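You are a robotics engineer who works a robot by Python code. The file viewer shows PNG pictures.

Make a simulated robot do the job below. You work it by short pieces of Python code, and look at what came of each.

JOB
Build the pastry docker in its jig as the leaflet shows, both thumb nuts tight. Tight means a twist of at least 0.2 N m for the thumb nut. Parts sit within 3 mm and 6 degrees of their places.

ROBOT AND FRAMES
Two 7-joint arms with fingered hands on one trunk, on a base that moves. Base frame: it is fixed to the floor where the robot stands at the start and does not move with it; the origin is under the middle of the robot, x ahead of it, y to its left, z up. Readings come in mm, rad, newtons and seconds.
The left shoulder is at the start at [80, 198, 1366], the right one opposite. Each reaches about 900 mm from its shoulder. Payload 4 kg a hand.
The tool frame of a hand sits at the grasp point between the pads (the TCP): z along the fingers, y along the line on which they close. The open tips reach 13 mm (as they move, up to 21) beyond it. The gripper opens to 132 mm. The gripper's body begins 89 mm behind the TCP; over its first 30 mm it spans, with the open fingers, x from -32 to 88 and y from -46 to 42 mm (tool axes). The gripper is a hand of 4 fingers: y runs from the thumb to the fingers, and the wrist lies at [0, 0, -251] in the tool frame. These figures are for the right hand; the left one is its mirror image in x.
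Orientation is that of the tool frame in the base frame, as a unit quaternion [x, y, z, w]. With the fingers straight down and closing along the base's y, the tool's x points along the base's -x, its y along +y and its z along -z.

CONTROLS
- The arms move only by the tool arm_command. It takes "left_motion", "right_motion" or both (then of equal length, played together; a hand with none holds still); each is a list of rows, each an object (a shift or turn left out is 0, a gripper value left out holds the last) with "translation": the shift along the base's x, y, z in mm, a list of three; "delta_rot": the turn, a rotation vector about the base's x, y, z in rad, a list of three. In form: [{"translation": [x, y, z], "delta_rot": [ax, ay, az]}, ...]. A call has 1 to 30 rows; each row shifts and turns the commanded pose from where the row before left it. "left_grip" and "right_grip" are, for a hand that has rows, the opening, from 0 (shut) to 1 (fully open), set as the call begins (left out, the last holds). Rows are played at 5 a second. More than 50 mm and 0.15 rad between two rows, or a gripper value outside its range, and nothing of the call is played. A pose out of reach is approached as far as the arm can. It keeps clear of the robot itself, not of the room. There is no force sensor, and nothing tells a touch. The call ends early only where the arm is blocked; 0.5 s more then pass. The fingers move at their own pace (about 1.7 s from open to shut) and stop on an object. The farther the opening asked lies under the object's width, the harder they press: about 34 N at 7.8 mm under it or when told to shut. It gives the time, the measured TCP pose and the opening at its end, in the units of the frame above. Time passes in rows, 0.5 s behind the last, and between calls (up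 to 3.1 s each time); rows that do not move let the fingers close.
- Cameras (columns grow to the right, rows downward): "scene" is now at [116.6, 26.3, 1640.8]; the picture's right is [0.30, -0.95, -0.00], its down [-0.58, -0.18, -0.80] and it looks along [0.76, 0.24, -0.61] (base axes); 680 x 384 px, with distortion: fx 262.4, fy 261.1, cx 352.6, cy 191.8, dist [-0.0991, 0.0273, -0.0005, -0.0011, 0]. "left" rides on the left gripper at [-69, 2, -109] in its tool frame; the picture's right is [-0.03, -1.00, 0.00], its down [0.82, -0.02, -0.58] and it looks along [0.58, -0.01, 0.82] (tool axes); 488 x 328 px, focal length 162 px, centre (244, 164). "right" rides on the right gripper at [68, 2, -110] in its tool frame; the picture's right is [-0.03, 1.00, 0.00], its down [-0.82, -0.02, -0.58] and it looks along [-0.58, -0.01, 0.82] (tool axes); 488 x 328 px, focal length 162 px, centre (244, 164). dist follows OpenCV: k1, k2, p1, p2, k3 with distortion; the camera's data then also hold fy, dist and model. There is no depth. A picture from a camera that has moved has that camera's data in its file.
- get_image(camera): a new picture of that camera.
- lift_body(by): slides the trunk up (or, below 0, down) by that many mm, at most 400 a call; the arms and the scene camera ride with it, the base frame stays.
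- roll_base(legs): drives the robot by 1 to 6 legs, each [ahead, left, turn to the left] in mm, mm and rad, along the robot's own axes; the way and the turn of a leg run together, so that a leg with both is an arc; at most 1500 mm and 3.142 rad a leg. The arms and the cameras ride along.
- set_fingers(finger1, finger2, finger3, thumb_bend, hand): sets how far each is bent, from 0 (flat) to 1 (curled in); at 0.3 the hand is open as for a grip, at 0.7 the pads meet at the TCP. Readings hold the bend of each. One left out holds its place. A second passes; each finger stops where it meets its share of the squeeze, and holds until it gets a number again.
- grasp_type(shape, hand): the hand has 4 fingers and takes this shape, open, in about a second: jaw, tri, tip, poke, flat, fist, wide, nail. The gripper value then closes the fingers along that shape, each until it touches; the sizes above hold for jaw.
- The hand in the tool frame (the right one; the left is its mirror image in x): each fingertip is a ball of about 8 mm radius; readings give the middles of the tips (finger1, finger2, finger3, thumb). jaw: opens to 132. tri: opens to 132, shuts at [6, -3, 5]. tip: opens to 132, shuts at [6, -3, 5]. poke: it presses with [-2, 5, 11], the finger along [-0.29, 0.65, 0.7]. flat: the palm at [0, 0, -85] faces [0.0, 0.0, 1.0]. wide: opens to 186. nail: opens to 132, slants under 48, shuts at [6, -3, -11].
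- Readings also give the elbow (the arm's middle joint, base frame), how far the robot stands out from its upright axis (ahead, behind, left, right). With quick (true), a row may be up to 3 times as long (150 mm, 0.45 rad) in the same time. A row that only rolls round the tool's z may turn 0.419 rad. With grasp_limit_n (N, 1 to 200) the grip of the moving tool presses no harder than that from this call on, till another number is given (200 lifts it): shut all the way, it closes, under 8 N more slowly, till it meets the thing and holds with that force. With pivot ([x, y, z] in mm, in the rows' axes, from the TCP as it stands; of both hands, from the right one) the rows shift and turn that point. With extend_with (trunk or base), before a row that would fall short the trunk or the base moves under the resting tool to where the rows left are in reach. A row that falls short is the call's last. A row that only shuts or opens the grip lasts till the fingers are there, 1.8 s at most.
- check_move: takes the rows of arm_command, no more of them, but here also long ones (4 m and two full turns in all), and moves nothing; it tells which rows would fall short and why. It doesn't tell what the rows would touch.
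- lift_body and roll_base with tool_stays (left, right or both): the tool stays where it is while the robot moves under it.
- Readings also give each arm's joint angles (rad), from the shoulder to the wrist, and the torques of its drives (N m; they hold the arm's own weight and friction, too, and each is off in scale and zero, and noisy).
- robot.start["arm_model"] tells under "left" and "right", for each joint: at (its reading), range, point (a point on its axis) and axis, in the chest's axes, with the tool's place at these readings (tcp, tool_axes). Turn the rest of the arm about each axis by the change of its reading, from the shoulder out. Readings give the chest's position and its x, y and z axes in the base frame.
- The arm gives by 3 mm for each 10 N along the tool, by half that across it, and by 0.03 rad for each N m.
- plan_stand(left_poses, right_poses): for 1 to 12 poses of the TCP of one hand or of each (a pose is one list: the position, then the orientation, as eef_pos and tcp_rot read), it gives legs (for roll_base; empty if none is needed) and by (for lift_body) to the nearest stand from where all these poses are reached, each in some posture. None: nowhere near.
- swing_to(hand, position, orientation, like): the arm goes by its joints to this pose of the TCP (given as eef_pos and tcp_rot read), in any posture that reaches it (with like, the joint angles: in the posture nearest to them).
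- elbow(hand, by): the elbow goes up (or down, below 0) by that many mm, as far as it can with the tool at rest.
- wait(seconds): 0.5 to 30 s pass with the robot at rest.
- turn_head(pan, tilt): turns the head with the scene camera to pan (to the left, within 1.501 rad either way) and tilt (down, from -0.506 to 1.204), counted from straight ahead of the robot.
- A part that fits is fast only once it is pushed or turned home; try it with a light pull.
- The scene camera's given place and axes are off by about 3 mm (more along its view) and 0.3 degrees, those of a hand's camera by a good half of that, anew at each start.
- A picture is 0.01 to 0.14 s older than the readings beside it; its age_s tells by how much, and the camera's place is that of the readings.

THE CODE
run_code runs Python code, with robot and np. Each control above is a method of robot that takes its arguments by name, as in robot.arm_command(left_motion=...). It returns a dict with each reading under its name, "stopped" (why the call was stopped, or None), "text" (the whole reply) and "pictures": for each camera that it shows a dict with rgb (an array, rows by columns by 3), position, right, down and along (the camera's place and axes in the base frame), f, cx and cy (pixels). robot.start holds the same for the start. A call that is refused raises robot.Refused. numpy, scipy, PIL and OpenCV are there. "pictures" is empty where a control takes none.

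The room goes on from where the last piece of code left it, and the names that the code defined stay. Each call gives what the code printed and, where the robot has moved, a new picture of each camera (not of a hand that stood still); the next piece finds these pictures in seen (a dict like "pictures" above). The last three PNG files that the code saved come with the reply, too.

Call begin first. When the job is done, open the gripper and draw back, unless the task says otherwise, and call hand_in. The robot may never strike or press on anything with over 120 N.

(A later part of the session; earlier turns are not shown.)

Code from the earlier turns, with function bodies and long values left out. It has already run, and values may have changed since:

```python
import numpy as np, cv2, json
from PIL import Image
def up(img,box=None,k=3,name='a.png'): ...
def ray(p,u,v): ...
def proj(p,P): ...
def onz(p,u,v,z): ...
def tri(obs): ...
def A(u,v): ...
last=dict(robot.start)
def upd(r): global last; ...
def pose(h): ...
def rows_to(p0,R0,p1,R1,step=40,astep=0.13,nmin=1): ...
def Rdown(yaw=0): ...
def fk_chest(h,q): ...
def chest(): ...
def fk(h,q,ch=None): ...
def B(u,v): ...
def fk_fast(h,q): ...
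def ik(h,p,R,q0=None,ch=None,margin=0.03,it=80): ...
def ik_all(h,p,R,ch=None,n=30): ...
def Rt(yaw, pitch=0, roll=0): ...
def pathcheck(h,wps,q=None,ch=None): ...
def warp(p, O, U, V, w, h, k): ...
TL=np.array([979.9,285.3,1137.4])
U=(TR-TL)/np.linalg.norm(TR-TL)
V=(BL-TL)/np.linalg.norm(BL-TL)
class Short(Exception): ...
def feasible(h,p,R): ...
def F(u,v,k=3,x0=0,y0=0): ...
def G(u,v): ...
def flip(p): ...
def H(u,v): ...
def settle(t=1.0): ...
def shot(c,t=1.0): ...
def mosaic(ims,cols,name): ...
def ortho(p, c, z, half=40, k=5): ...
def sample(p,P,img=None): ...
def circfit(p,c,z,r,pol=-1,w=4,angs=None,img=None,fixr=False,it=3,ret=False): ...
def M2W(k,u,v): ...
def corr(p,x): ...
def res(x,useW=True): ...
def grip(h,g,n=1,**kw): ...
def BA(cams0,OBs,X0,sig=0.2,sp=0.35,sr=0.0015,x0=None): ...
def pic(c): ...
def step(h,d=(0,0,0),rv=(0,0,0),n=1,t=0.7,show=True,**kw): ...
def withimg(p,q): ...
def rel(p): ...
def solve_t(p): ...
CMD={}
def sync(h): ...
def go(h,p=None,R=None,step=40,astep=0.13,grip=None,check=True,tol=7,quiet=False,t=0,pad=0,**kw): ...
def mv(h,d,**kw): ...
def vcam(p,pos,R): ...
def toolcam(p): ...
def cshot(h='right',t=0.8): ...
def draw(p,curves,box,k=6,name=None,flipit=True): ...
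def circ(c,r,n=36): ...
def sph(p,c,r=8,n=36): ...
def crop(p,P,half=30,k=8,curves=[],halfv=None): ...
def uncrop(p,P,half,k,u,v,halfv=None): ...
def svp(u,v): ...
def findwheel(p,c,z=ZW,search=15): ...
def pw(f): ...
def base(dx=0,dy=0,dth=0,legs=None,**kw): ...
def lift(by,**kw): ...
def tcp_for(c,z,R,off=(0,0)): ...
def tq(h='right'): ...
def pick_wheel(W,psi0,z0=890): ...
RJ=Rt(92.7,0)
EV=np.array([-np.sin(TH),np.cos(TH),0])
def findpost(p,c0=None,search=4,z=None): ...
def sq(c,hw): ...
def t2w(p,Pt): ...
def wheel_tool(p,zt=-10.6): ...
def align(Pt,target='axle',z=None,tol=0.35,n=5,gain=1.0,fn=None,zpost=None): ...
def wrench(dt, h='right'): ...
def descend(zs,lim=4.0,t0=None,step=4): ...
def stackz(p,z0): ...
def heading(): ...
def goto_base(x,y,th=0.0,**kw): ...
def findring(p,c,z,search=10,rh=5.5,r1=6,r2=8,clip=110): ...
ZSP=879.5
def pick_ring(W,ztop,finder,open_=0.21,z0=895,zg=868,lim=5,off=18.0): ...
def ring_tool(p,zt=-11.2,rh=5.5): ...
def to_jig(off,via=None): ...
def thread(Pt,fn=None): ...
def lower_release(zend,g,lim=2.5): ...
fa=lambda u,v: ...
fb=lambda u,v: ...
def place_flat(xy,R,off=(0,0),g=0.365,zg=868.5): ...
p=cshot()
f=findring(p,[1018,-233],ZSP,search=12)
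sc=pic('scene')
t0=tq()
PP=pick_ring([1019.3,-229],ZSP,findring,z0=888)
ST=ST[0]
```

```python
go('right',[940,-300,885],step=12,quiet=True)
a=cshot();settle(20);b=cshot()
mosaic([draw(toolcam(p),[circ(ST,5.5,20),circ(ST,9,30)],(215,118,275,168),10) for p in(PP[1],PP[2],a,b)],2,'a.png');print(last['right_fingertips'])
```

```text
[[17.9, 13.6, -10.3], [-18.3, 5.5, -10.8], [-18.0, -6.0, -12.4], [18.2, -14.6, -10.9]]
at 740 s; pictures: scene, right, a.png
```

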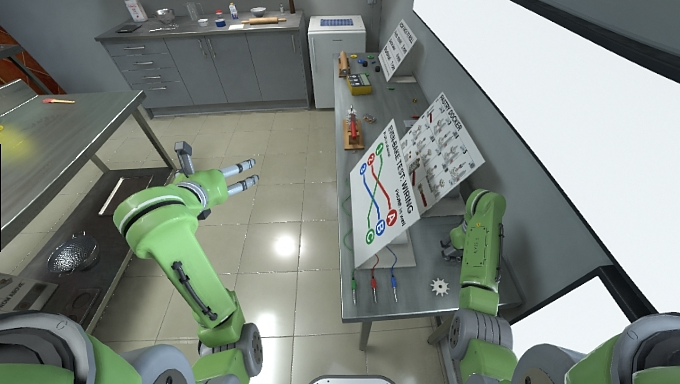

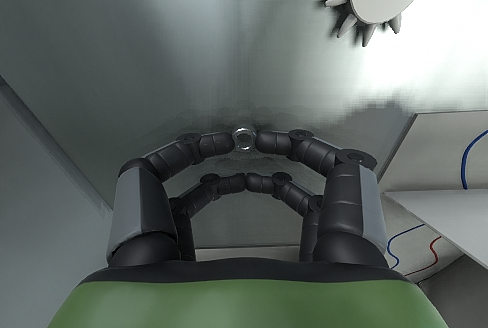

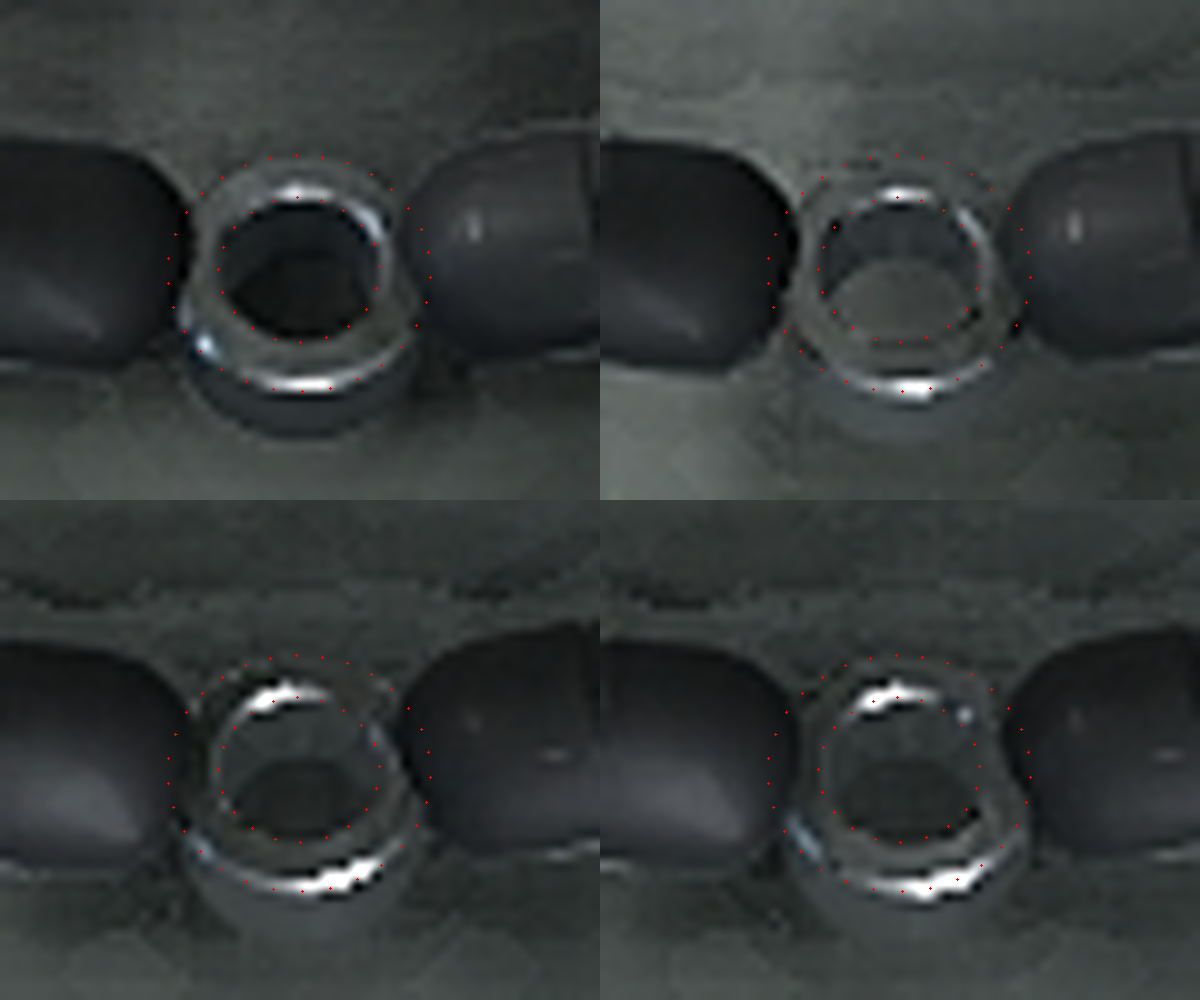

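```python
go('right',[930,-320,1005],step=25,quiet=True)
lift(25)
goto_base(590,-1070,heading())
goto_base(30,-1080,heading())
base(0,0,float(-heading()))
bx,by,_=last['robot x, y, heading']
go('right',[bx+480,by-260,1030],RJ,quiet=True)
goto_base(30,-200)
goto_base(30,690)
a=cshot()
_=draw(toolcam(a),[circ(ST,5.5,20),circ(ST,9,30)],(215,118,275,168),10,'a.png')
```

```text
chest [601.3, -792.8, 1413.0] [-822.0, 18.0]
base [591.6, -1063.2, 1.551] chest [590.7, -1059.3, 1411.3] R [ 921.  -589.  1029.5] L [ 305.4 -548.9 1262.7] [546.0, 275.0, 382.0, 389.0]
base [31.3, -1078.9, 1.544] chest [29.2, -1075.9, 1411.4] R [ 361.5 -607.  1029.9] L [-253.1 -565.4 1262.4] [545.0, 275.0, 382.0, 389.0]
base [28.9, -1080.7, -0.029] chest [31.2, -1080.2, 1411.1] R [  499.5 -1411.3  1028. ] L [ 543.1 -797.5 1261.5] [545.0, 275.0, 382.0, 388.0]
base [27.0, -203.1, -0.011] chest [26.7, -202.7, 1413.3] R [ 510.1 -459.5 1031.6] L [ 535.4   86.5 1262.9] [557.0, 275.0, 382.0, 345.0]
base [28.7, 679.9, -0.014] chest [31.3, 679.1, 1414.1] R [ 512.4  423.2 1034. ] L [ 540.2  968.6 1262.4] [557.0, 275.0, 382.0, 345.0]
at 776 s; pictures: scene, right, left, a.png
```

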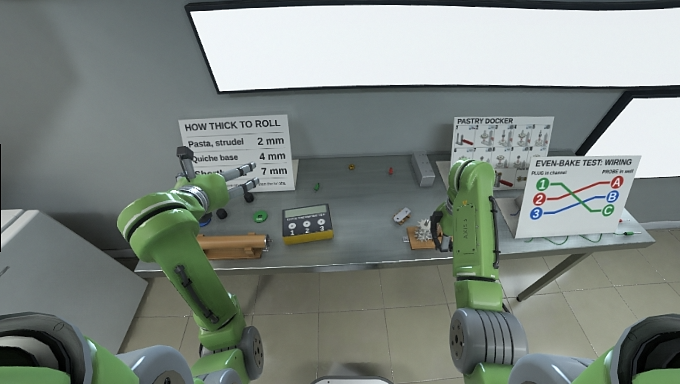

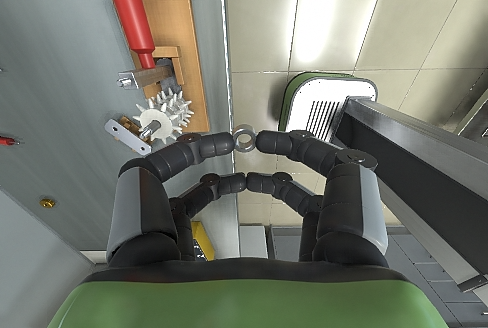

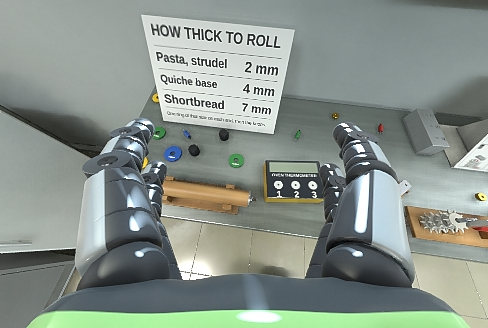

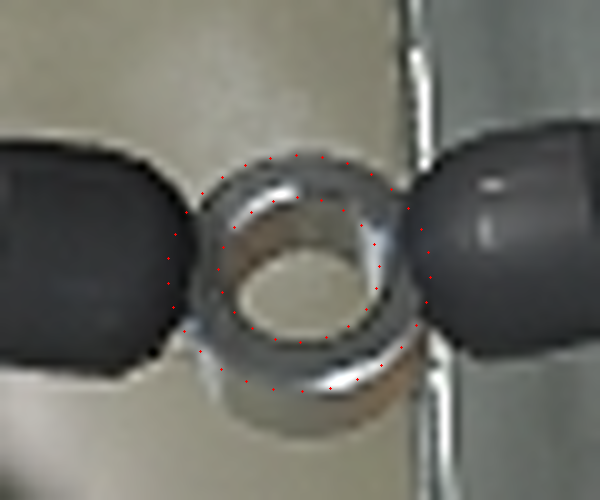

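```python
ST=ST+[0,-0.3,0]
to_jig(ST)
ok=thread(ST);print(ok)
if ok: p=lower_release(957,0.3)
```

```text
base [118.2, 690.6, -0.016] chest [118.2, 692.2, 1413.3] R [ 621.   452.4 1020.2] L [ 624.9  980.3 1263. ] [577.0, 275.0, 382.0, 327.0]
cmd [617.7 449.6 994. ] post [620.9 380.3] 6.4 4.36 part z 1004.8 delta [-1.47, 0.15] tq [12.4 11.   6.7]
cmd [616.2 449.7 994. ] post [621.3 379.7] 6.4 4.38 part z 1006.1 delta [0.35, -0.31] tq [12.3 11.1  6.8]
cmd [616.2 449.7 979. ] post [621.4 380.1] 6.4 4.11 part z 990.5 delta [1.02, -0.35] tq [12.3 11.   6.8]
cmd [617.  449.4 979. ] post [621.9 380.7] 6.5 3.92 part z 990.9 delta [-0.06, -0.43] tq [12.2 11.   6.8]
cmd [617.  449.1 979. ] post [619.8 380.1] 6.4 3.8 part z 989.5 delta [-0.11, 0.44] tq [12.3 11.   6.8]
cmd [616.9 449.4 979. ] post [619.7 380.1] 6.3 4.05 part z 989.8 delta [-0.21, 0.34] tq [12.2 10.9  6.8]
z 976 meas [617.3 450.3 977.2] F [ 0.1  0.  -0.1] dtq [0.12, 0.09, 0.06, -0.04, 0.01, 0.01, -0.02] tipz [-11.0, -10.8, -11.1, -10.6]
z 974 meas [618.2 449.4 973.8] F [-0.4 -0.1  0.2] dtq [0.04, 0.28, -0.12, 0.06, 0.05, -0.03, 0.0] tipz [-11.0, -10.8, -11.1, -10.6]
z 972 meas [618.3 450.1 972.5] F [ 0.1  0.  -0.3] dtq [0.05, 0.35, 0.05, 0.05, -0.01, 0.01, -0.02] tipz [-10.6, -10.8, -11.1, -10.6]
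z 970 meas [617.3 449.9 970.9] F [-0.1 -0.  -0.2] dtq [0.07, 0.22, 0.07, 0.1, 0.03, -0.01, -0.01] tipz [-10.6, -10.8, -11.1, -10.6]
z 967 meas [619.4 449.  967.2] F [-0.3  0.3 -0.1] dtq [0.16, 0.36, 0.03, 0.14, -0.05, -0.08, -0.03] tipz [-10.6, -10.8, -11.1, -10.6]
z 963 meas [617.6 448.9 963.6] F [-0.2  0.2 -0.3] dtq [0.2, 0.37, 0.21, 0.14, -0.03, -0.07, -0.02] tipz [-10.6, -10.8, -11.1, -10.6]
True
z 957.0 meas [618.2 449.3 957.4] F [ 0.1 -0.1  0.4] dtq [-0.13, -0.25, -0.26, -0.1, 0.01, 0.03, 0.0] tipz [-10.6, -10.8, -11.1, -10.6]
w 39.2 [[17.8, 27.6, -10.9], [-18.3, 28.4, -11.0], [-18.1, -28.2, -11.0], [19.3, -27.3, -10.4]] [0.62, 0.62, 0.62, 0.47]
at 807 s; pictures: scene, right, left, a.png, b.png
```

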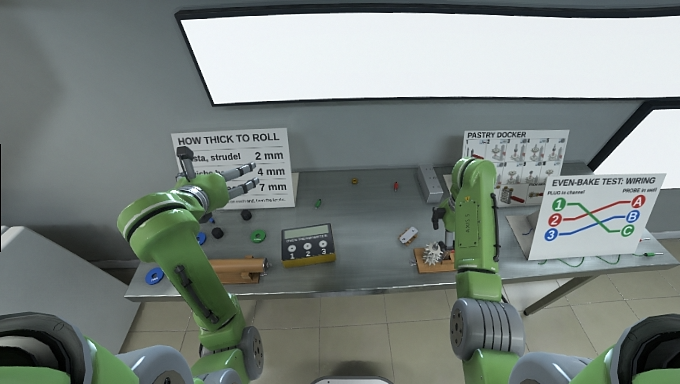

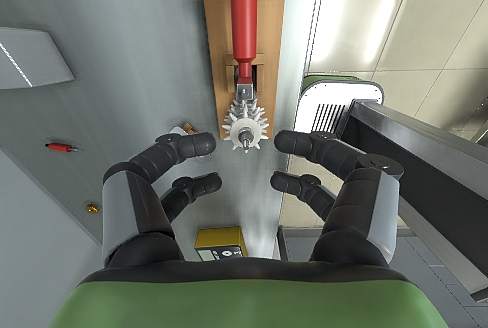

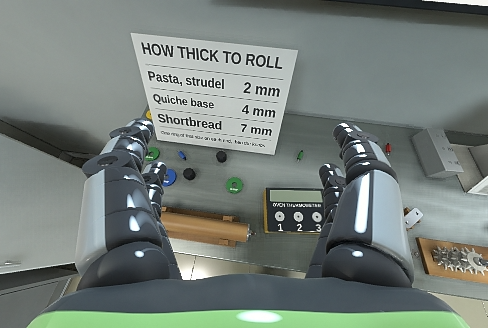

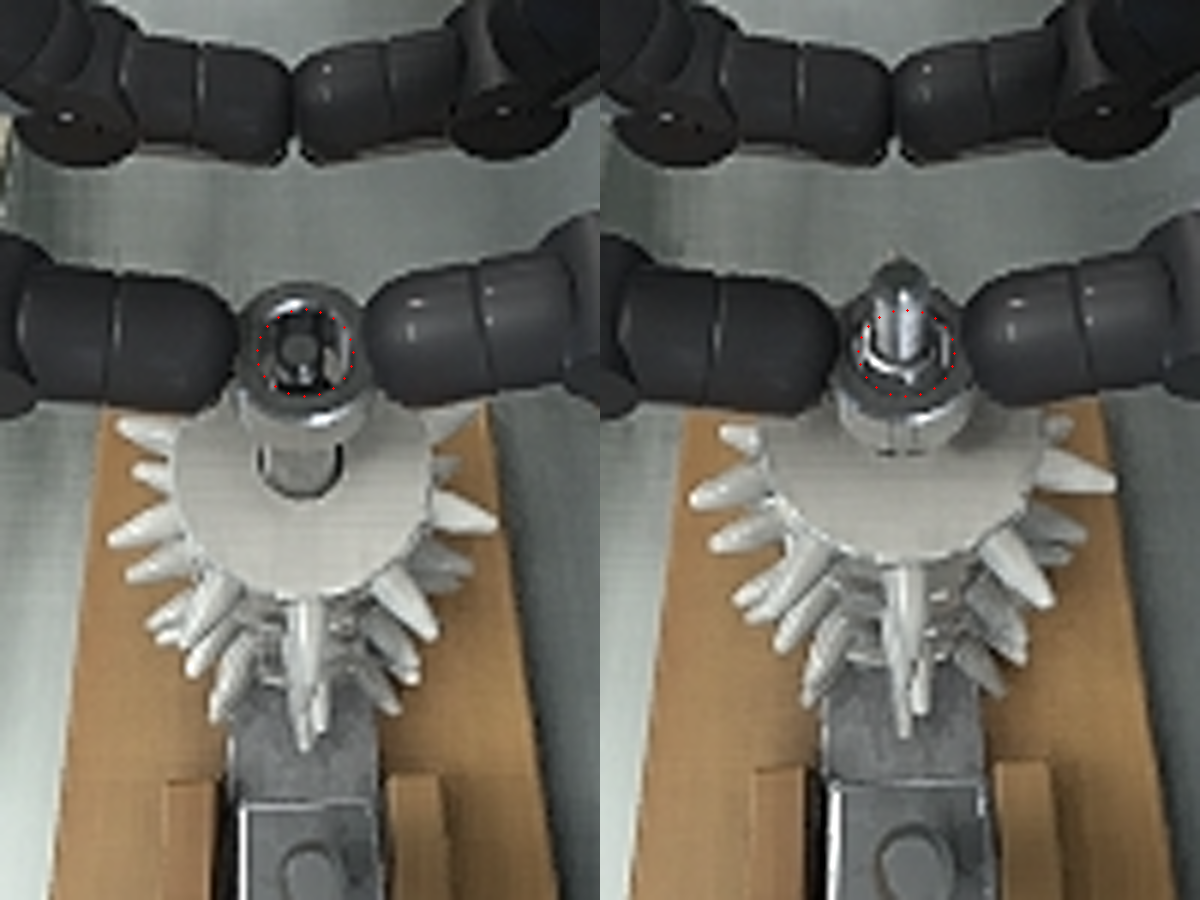

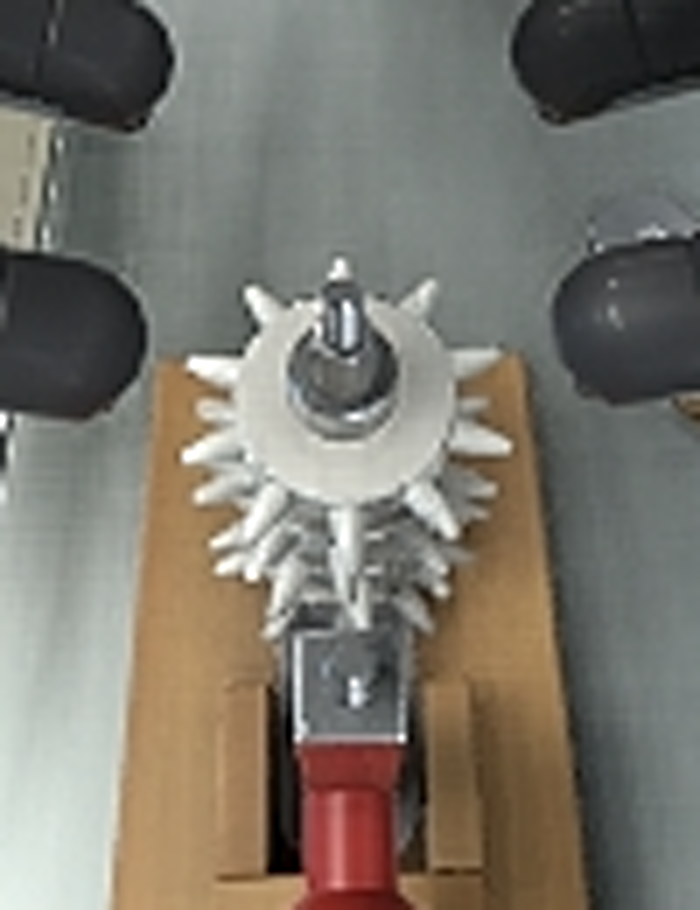

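```python
go('right',[600,440,1030],RJ,quiet=True,grip=0.365)
goto_base(30,693)
goto_base(30,-440)
lift(-25)
goto_base(300,-430)
go('right',[866,-470,1005],Rt(92,0),quiet=True)
go('right',[868,-410,940],step=20,quiet=True)
p=cshot();f=findwheel(p,[868,-400],search=25);pw(f)
assert f['sc']>25 and np.linalg.norm(f['c']-[868,-400])<8
PP=pick_wheel(f['c'],91)
print(wheel_tool(PP[1]),wheel_tool(PP[2]))
```

```text
base [27.6, 692.1, -0.016] chest [29.6, 693.2, 1412.6] R [ 511.8  442.1 1030. ] L [ 538.7  981.7 1262.2] [565.0, 275.0, 382.0, 340.0]
base [48.5, -462.3, 0.019] chest [48.3, -463.5, 1412.9] R [ 537.1 -700.5 1030.5] L [ 547.8 -158.1 1262.3] [564.0, 275.0, 382.0, 340.0]
chest [48.3, -464.6, 1389.4] [-797.0, 43.0]
base [297.1, -430.8, 0.025] chest [299.4, -431.9, 1390.8] R [ 788.5 -666.3 1006.7] L [ 798.1 -127.1 1237.6] [564.0, 275.0, 382.0, 339.0]
{'c': [870.0, -400.35], 'rh': 5.52, 'e': 0.19, 'co': [869.96, -400.41], 'ro': 19.11, 'e2': 0.12, 'ph': -15.7, 'sc': 108.52}
{'c': [869.45, -399.97], 'rh': 5.5, 'e': 0.1, 'co': [869.51, -400.0], 'ro': 19.14, 'e2': 0.1, 'ph': -15.67, 'sc': 84.83}
{'c': [869.94, -400.19], 'rh': 5.64, 'e': 0.11, 'co': [869.94, -400.21], 'ro': 19.13, 'e2': 0.11, 'ph': -15.47, 'sc': 90.82}
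right cmd [ 869.8 -400.1  871. ] err [ 0.8 -2.2  1.1] rot [0.003, 0.0, -0.01] w 48.3 tipz [-10.8, -10.4, -10.6, -11.3]
[ 0.   0.1 -0.2 -0.1  0.  -0.   0. ]
right cmd [ 869.8 -400.1  868. ] err [0.1 0.  0.2] rot [0.003, 0.0, -0.01] w 48.2 tipz [-10.8, -10.4, -10.6, -11.3]
[ 0.  -0.1 -0.3 -0.2 -0.   0.   0. ]
w 32.0 [[18.2, 22.0, -11.0], [-18.0, 22.5, -9.9], [-18.1, -23.2, -10.3], [17.9, -23.8, -10.4]] [0.66, 0.66, 0.66, 0.51]
28.2 [[18.0, 19.7, -10.8], [-18.3, 22.5, -10.3], [-17.4, -22.2, -11.9], [18.3, -24.5, -11.3]] [-0.  -0.5 -0.6 -0.4  0.  -0.   0. ]
right cmd [ 869.8 -400.1  892. ] err [-0.8  1.5 -0.7] rot [0.003, 0.0, -0.01] w 27.1 tipz [-10.8, -11.6, -10.6, -11.5]
[[18.0, 19.7, -10.8], [-17.5, 21.1, -11.6], [-18.6, -21.1, -10.6], [17.8, -23.0, -11.5]]
(array([ -0.1,  -1. , -10.6]), np.float64(5.477230207372409), np.float64(18.892220796749264)) (array([  0.8,  -1. , -10.6]), np.float64(5.374562332139233), np.float64(18.504837152502414))
at 839 s; pictures: scene, right, left, a.png
```

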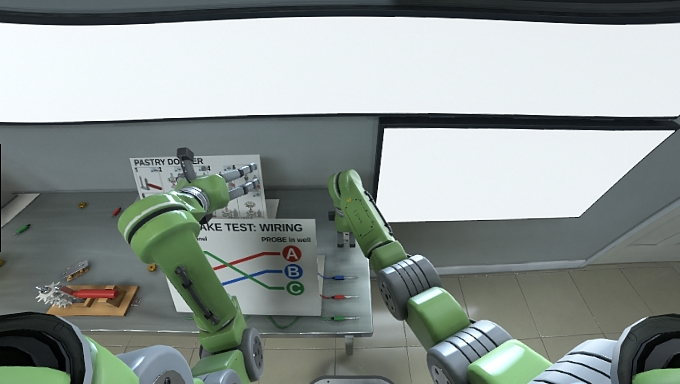

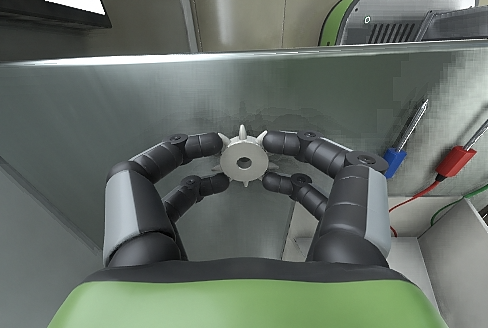

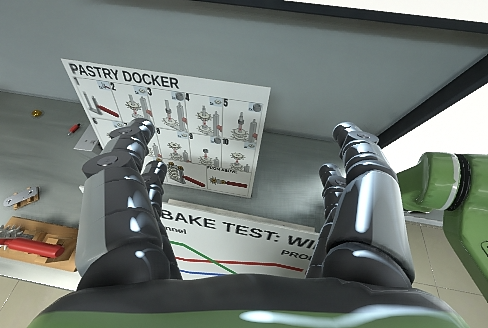

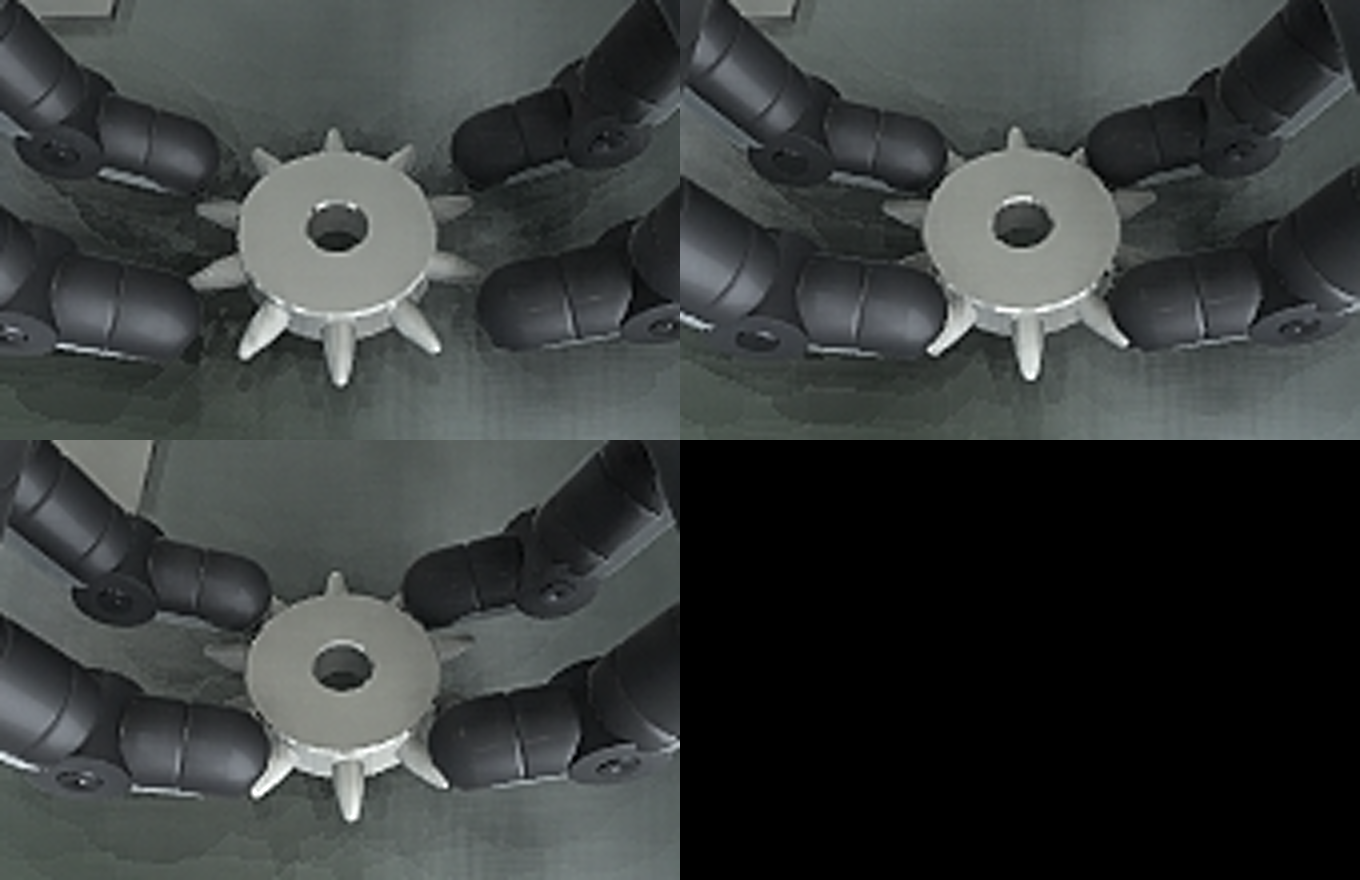

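```python
go('right',[868,-430,1010],step=25,quiet=True)
go('right',[785,-670,1010],RJ,quiet=True,step=30)
lift(20)
goto_base(30,-435)
goto_base(30,690)
to_jig([0.5,-1])
fn=lambda p:wheel_tool(p)[0]
p,d=align(None,z=994,tol=0.7,n=4,fn=fn);Pt=fn(p)
p,d=align(Pt,z=979,tol=0.4,n=6,gain=0.8)
ok=descend([976,974,972,970,968,966,964.5,963],lim=2.5)
p2=cshot(t=0)
mosaic([draw(q,[],(195,50,295,200),6) for q in(p,p2)],2,'a.png')
```

```text
chest [300.0, -433.7, 1410.3] [-820.0, 20.0]
base [25.8, -435.3, 0.025] chest [34.3, -436.0, 1409.0] R [ 519.  -673.  1030.2] L [ 530.  -128.9 1258.3] [556.0, 275.0, 382.0, 343.0]
base [32.6, 692.6, 0.029] chest [34.3, 694.3, 1410.4] R [ 521.6  459.1 1030.1] L [ 530.9 1003.6 1257.5] [556.0, 275.0, 383.0, 343.0]
base [113.0, 686.8, 0.028] chest [114.8, 689.9, 1410.2] R [ 618.8  450.4 1022.3] L [ 612.5  999.5 1256.8] [571.0, 275.0, 382.0, 349.0]
cmd [618.  430.7 994. ] post [621.6 381. ] 6.5 3.71 part z 1004.4 delta [-0.69, 0.19] tq [11.9 11.2  6.9]
cmd [617.3 430.8 994. ] post [621.5 381. ] 6.6 3.59 part z 1005.8 delta [0.04, 0.46] tq [12.2 11.1  6.8]
cmd [617.3 430.8 979. ] post [620.9 380.5] 6.4 3.59 part z 990.7 delta [0.4, 1.25] tq [12.4 10.9  6.7]
cmd [617.6 431.8 979. ] post [621.6 381.5] 6.5 3.34 part z 990.1 delta [0.24, 0.35] tq [12.1 10.9  6.8]
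cmd [617.8 432.1 979. ] post [620.9 379.5] 6.4 3.71 part z 989.4 delta [-0.37, -0.35] tq [12.3 11.   6.8]
cmd [617.5 431.8 979. ] post [620.9 379.4] 6.3 3.78 part z 989.5 delta [-0.27, -0.35] tq [12.4 10.9  6.8]
cmd [617.3 431.6 979. ] post [620.8 379.4] 6.3 3.84 part z 989.5 delta [-0.37, -0.36] tq [12.2 11.   6.8]
cmd [617.  431.3 979. ] post [620.  379.3] 6.4 3.74 part z 990.1 delta [0.48, -0.22] tq [12.  11.   6.8]
z 976 meas [616.9 432.3 977.8] F [0.1 0.  0.9] dtq [-0.03, -0.46, -0.43, -0.29, -0.02, 0.01, -0.01] tipz [-10.8, -11.6, -10.6, -10.4]
z 974 meas [617.  432.4 977.3] F [-0.  -0.4  5. ] dtq [-0.09, -2.31, -2.28, -1.52, 0.12, 0.07, 0.02] tipz [-12.0, -11.6, -10.6, -10.4]
contact
at 874 s; pictures: scene, right, left, a.png
```

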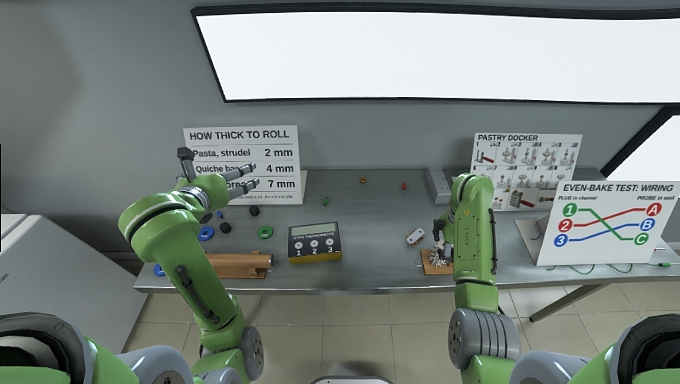

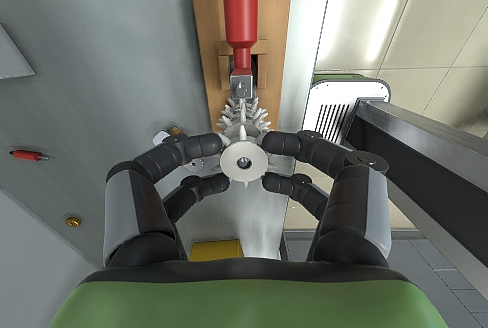

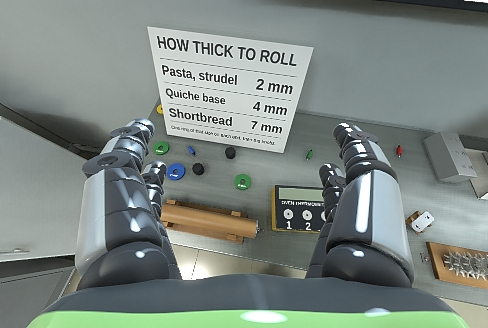

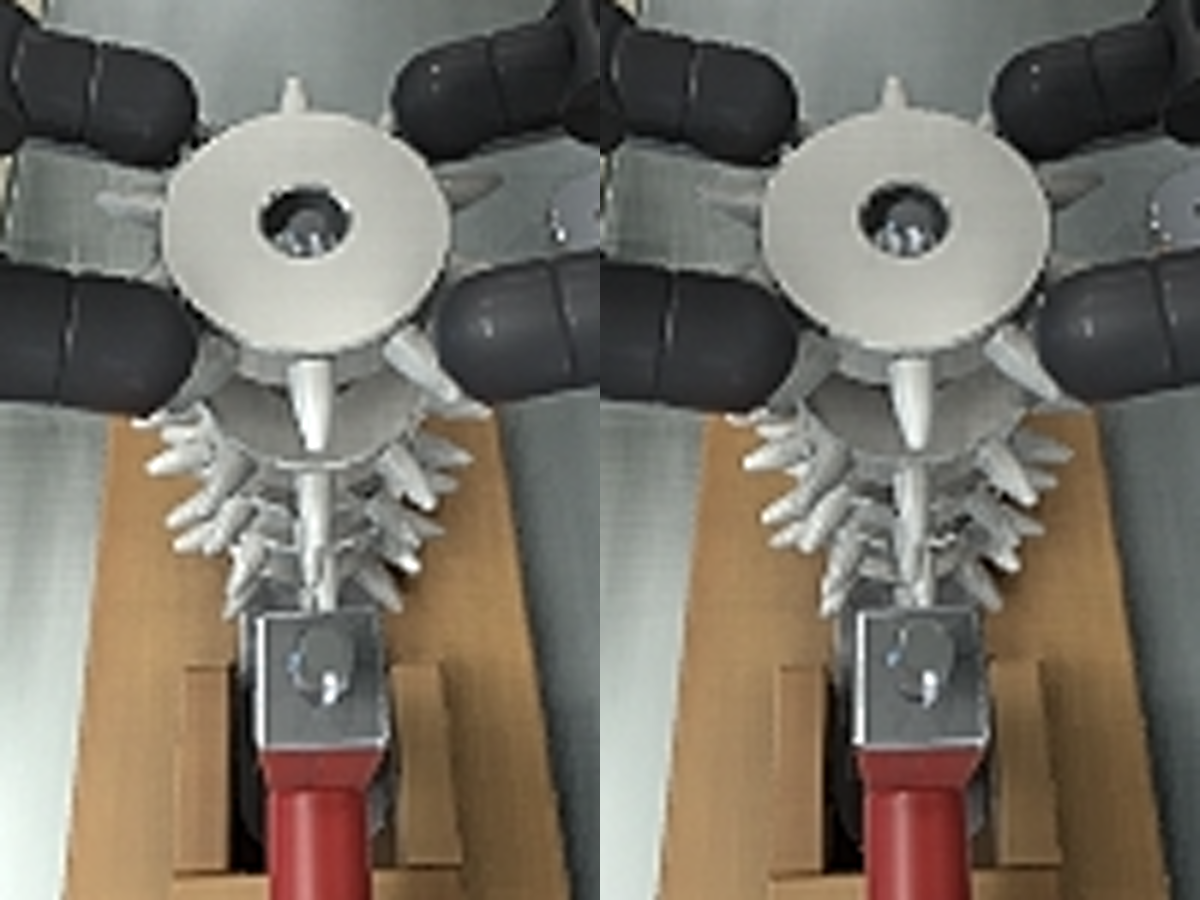

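```python
c,hw,sc=findpost(p2['meas']);print('at contact',(c+EV*50-t2w(p2,fn(p2)))[:2],wheel_tool(p2))
go('right',np.r_[CMD['right'][0][:2],978.5],quiet=True)
p,d=align(None,tol=0.3,n=4,gain=0.8,fn=fn)
ok=descend([976,974],lim=2.5)
p2=cshot(t=0)
c,hw,sc=findpost(p2['meas']);print('now',(c+EV*50-t2w(p2,fn(p2)))[:2])
mosaic([draw(q,[],(215,135,275,185),10) for q in(p,p2)],2,'a.png')
```

```text
at contact [ 0.5 -1. ] (array([  0.3,  -1.2, -10.6]), np.float64(5.606953999187791), np.float64(18.246960996066665))
cmd [617.  431.3 978.5] post [621.6 381. ] 6.3 3.7 part z 989.7 delta [0.38, -0.5] tq [11.7 11.2  7. ]
cmd [617.3 430.9 978.5] post [621.5 381.7] 6.5 3.57 part z 990.4 delta [0.45, 0.97] tq [12.3 11.   6.8]
cmd [617.7 431.7 978.5] post [621.1 381.1] 6.4 3.59 part z 990.4 delta [0.42, -0.23] tq [12.2 11.   6.8]
cmd [618.  431.5 978.5] post [620.7 379.8] 6.4 3.63 part z 988.7 delta [-0.71, 0.6] tq [12.2 11.   6.8]
z 976 meas [618.4 430.1 977.6] F [-0.5 -0.4  0.8] dtq [-0.18, -0.13, -0.21, -0.15, 0.12, 0.01, 0.0] tipz [-12.7, -11.6, -10.6, -10.4]
z 974 meas [619.1 430.5 975.2] F [-0.5 -0.6  0.1] dtq [-0.22, 0.27, 0.07, 0.06, 0.16, 0.04, 0.0] tipz [-10.9, -11.6, -10.6, -10.4]
now [-0.2  0.6]
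at 881 s; pictures: scene, a.png
```

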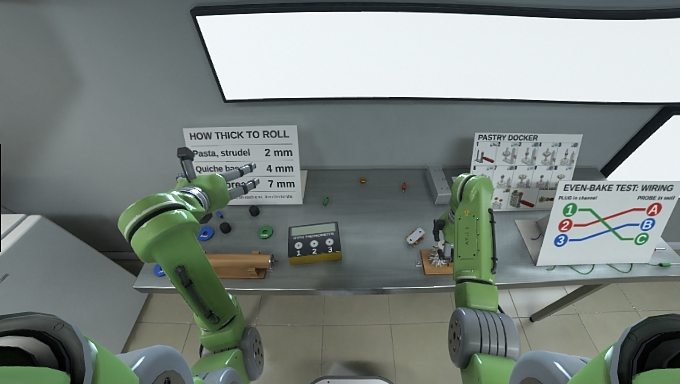

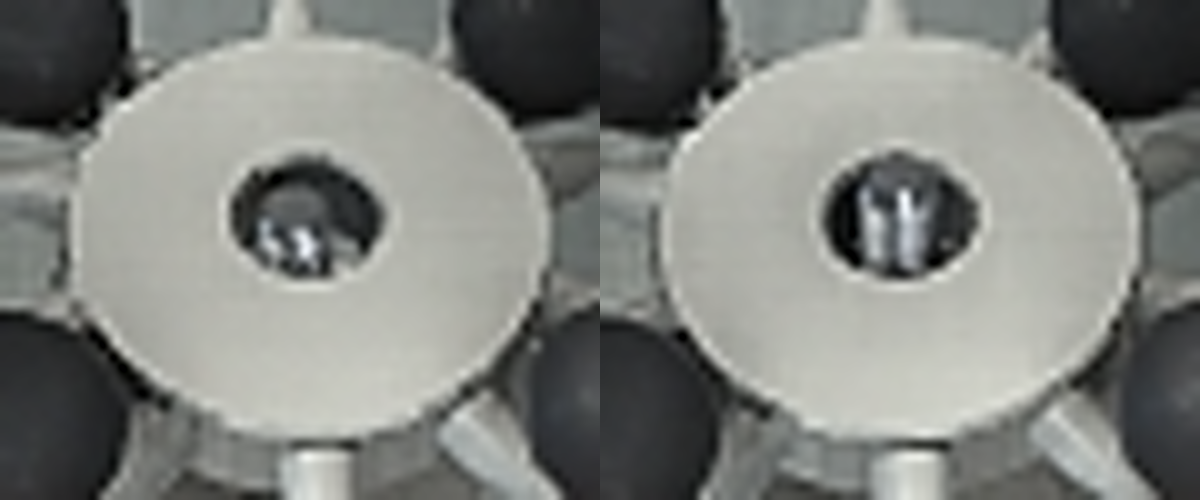

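```python
ok=descend([972,970,968,966,964.5,963],lim=2.0)
zc=CMD['right'][0][2]
if not ok: mv('right',[0,0,1.5],quiet=True)
assert zc<=968
p=lower_release(CMD['right'][0][2],0.365);print(stackz(p,976))
go('right',[700,480,1020],Rt(45,0),quiet=True)
go('right',[712,490,935],Rt(45,0),step=20,quiet=True)
a=cshot()
Image.fromarray(ortho(a,[710,487],889,60,8)).save('a.png')
```

```text
z 972 meas [618.4 430.  972.9] F [-0.1  0.2  0.3] dtq [0.09, 0.04, -0.04, -0.12, -0.05, -0.05, 0.0] tipz [-10.9, -11.6, -10.6, -10.4]
z 970 meas [620.1 430.8 970.1] F [ 0.   0.3 -0.1] dtq [0.14, -0.16, 0.04, 0.09, -0.08, -0.06, 0.0] tipz [-10.9, -11.6, -10.6, -10.4]
z 968 meas [618.1 429.6 967.6] F [0.2 0.4 0.2] dtq [0.13, -0.04, -0.1, -0.1, -0.1, -0.04, 0.0] tipz [-10.9, -11.6, -10.6, -10.4]
z 966 meas [618.4 429.6 965.8] F [-0.   0.4  0.2] dtq [0.13, 0.05, -0.15, -0.05, -0.09, -0.06, 0.0] tipz [-10.9, -11.6, -10.6, -10.4]
z 964.5 meas [619.1 429.3 966.2] F [-0.5  0.1  1.2] dtq [0.03, -0.72, -0.52, -0.1, 0.0, -0.08, 0.01] tipz [-10.9, -11.6, -10.6, -10.4]
z 963 meas [617.7 430.2 966.9] F [-1.1 -1.   4.1] dtq [-0.21, -1.11, -1.56, -1.18, 0.32, 0.04, -0.01] tipz [-11.1, -11.1, -10.7, -10.6]
contact
w 48.9 [[18.8, 31.8, -10.6], [-18.0, 31.9, -10.4], [-18.4, -32.1, -11.1], [18.1, -33.7, -10.2]] [0.59, 0.59, 0.59, 0.4]
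(array([ 0.3, -0.2]), np.float64(18.8), 'z by size', np.float64(978.5), 'z by place', np.float64(975.6))
at 898 s; pictures: scene, right, b.png, a.png
```

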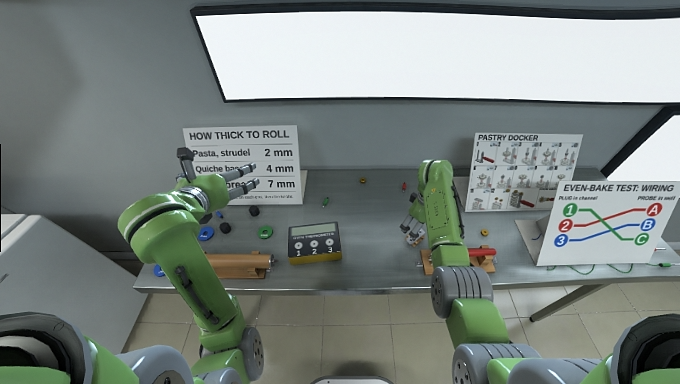

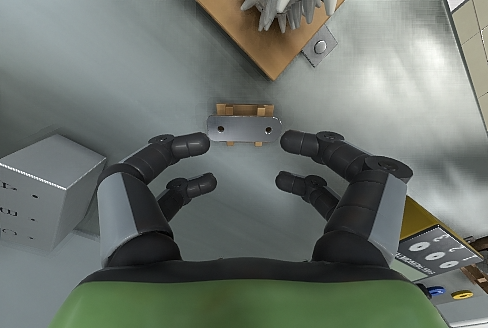

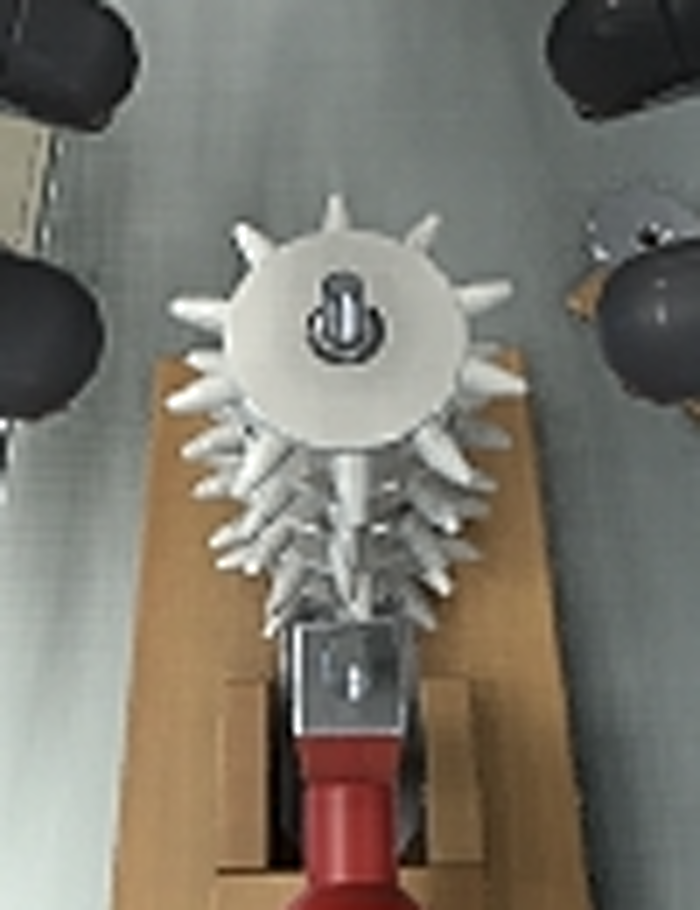

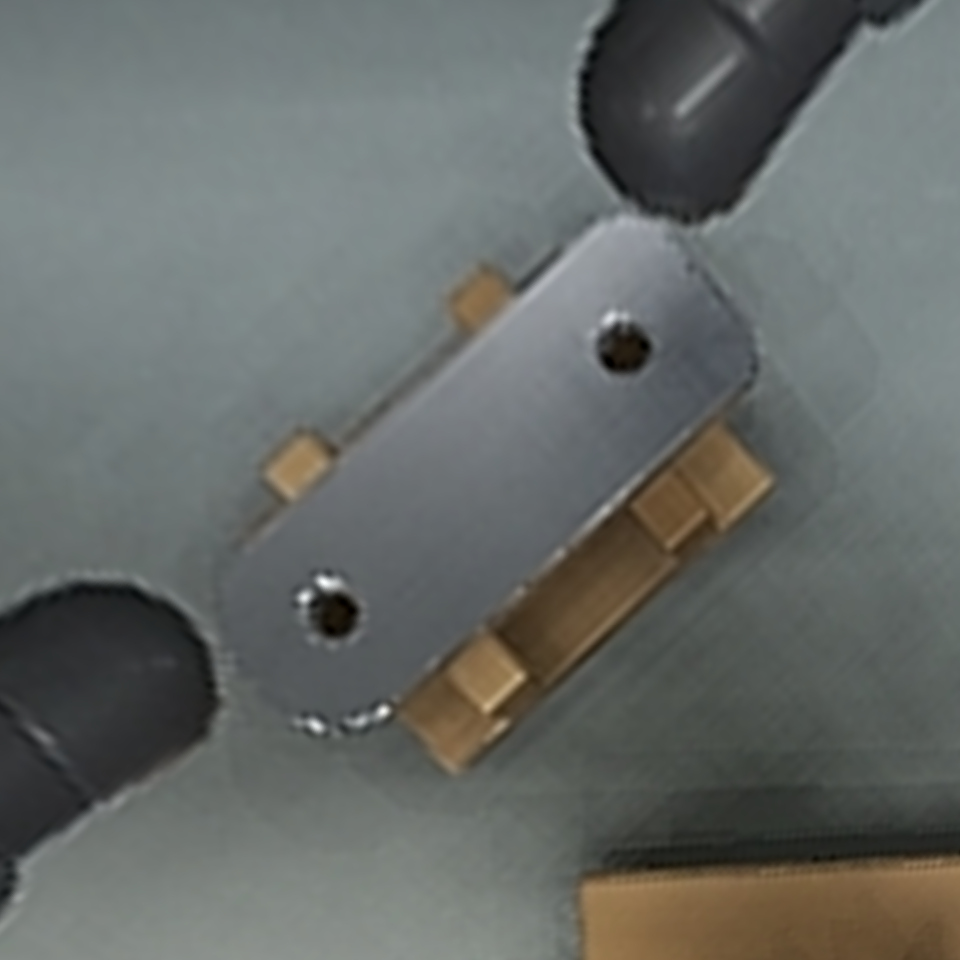

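```python
PLa=a
go('right',[712,480,1030],Rt(20,0),step=25,quiet=True)
goto_base(190,560)
go('right',[770,250,1030],Rt(0,20),quiet=True)
go('right',[815,232,955],Rt(2,22),step=15,quiet=True)
a=cshot()
go('right',[826,225,938],Rt(2,22),step=8,quiet=True)
b=cshot()
Image.fromarray(warp(b['meas'],TL+190*V,U,V,180,110,8)).save('a.png')
```

```text
base [190.3, 565.4, 0.028] chest [193.4, 567.6, 1409.2] R [ 791.   357.6 1029.2] L [ 690.2  875.5 1257.6] [654.0, 275.0, 383.0, 306.0]
at 908 s; pictures: scene, right, left, a.png
```

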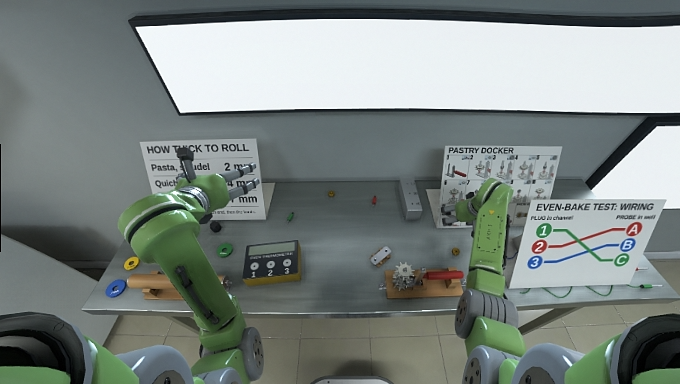

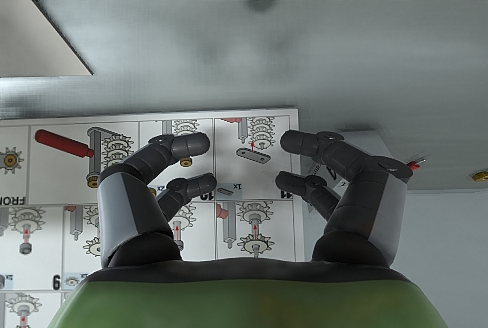

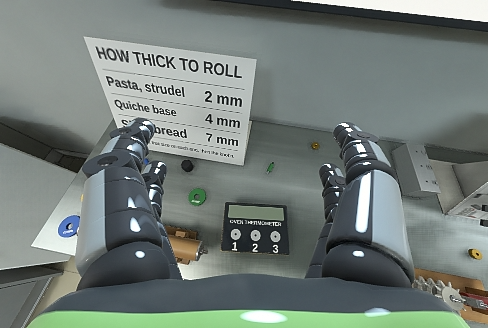

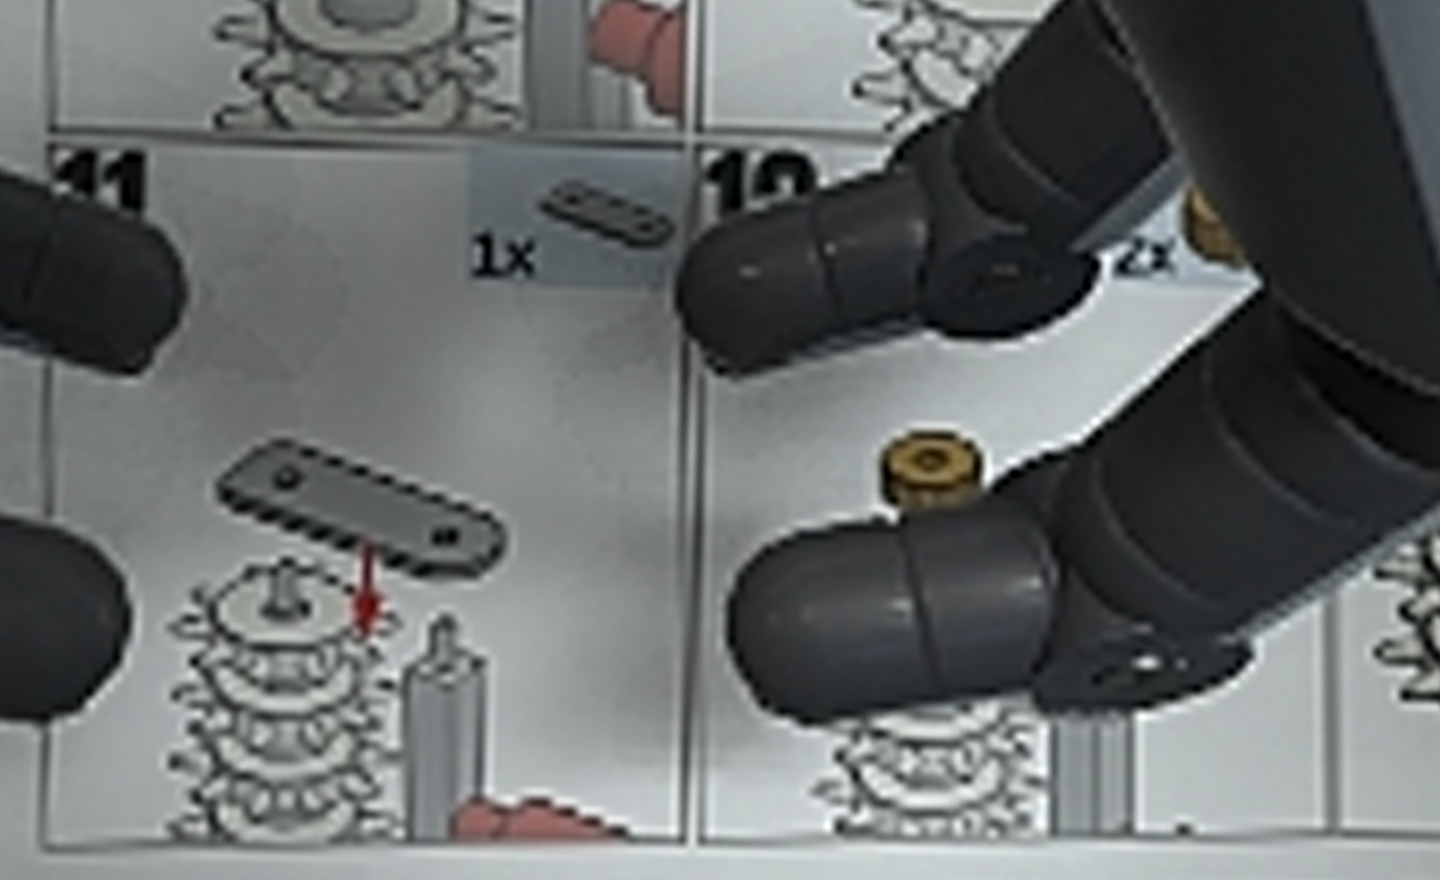

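```python
go('right',[800,232,975],Rt(2,20),step=12,quiet=True)
go('right',[770,300,1030],Rt(0,0),quiet=True)
goto_base(150,700)
go('right',[760,500,1025],Rt(133,0),quiet=True)
go('right',[745,450,925],Rt(133,0),step=20,quiet=True)
a=cshot()
go('right',[775,540,950],Rt(133,0),step=20,quiet=True)
go('right',[765,540,940],Rt(223,0),step=20,quiet=True)
b=cshot()
mosaic([crop(p,[710,487,885],50,7,halfv=45)[0] for p in(a,b)]+[ortho(p['meas'],[710,487],887,50,7) for p in(a,b)],2,'a.png')
```

```text
base [153.8, 697.5, 0.024] chest [156.5, 699.1, 1410.5] R [ 730.7  427.6 1027.8] L [ 652.4 1008.  1257.3] [629.0, 275.0, 382.0, 363.0]
at 926 s; pictures: scene, right, left, a.png
```

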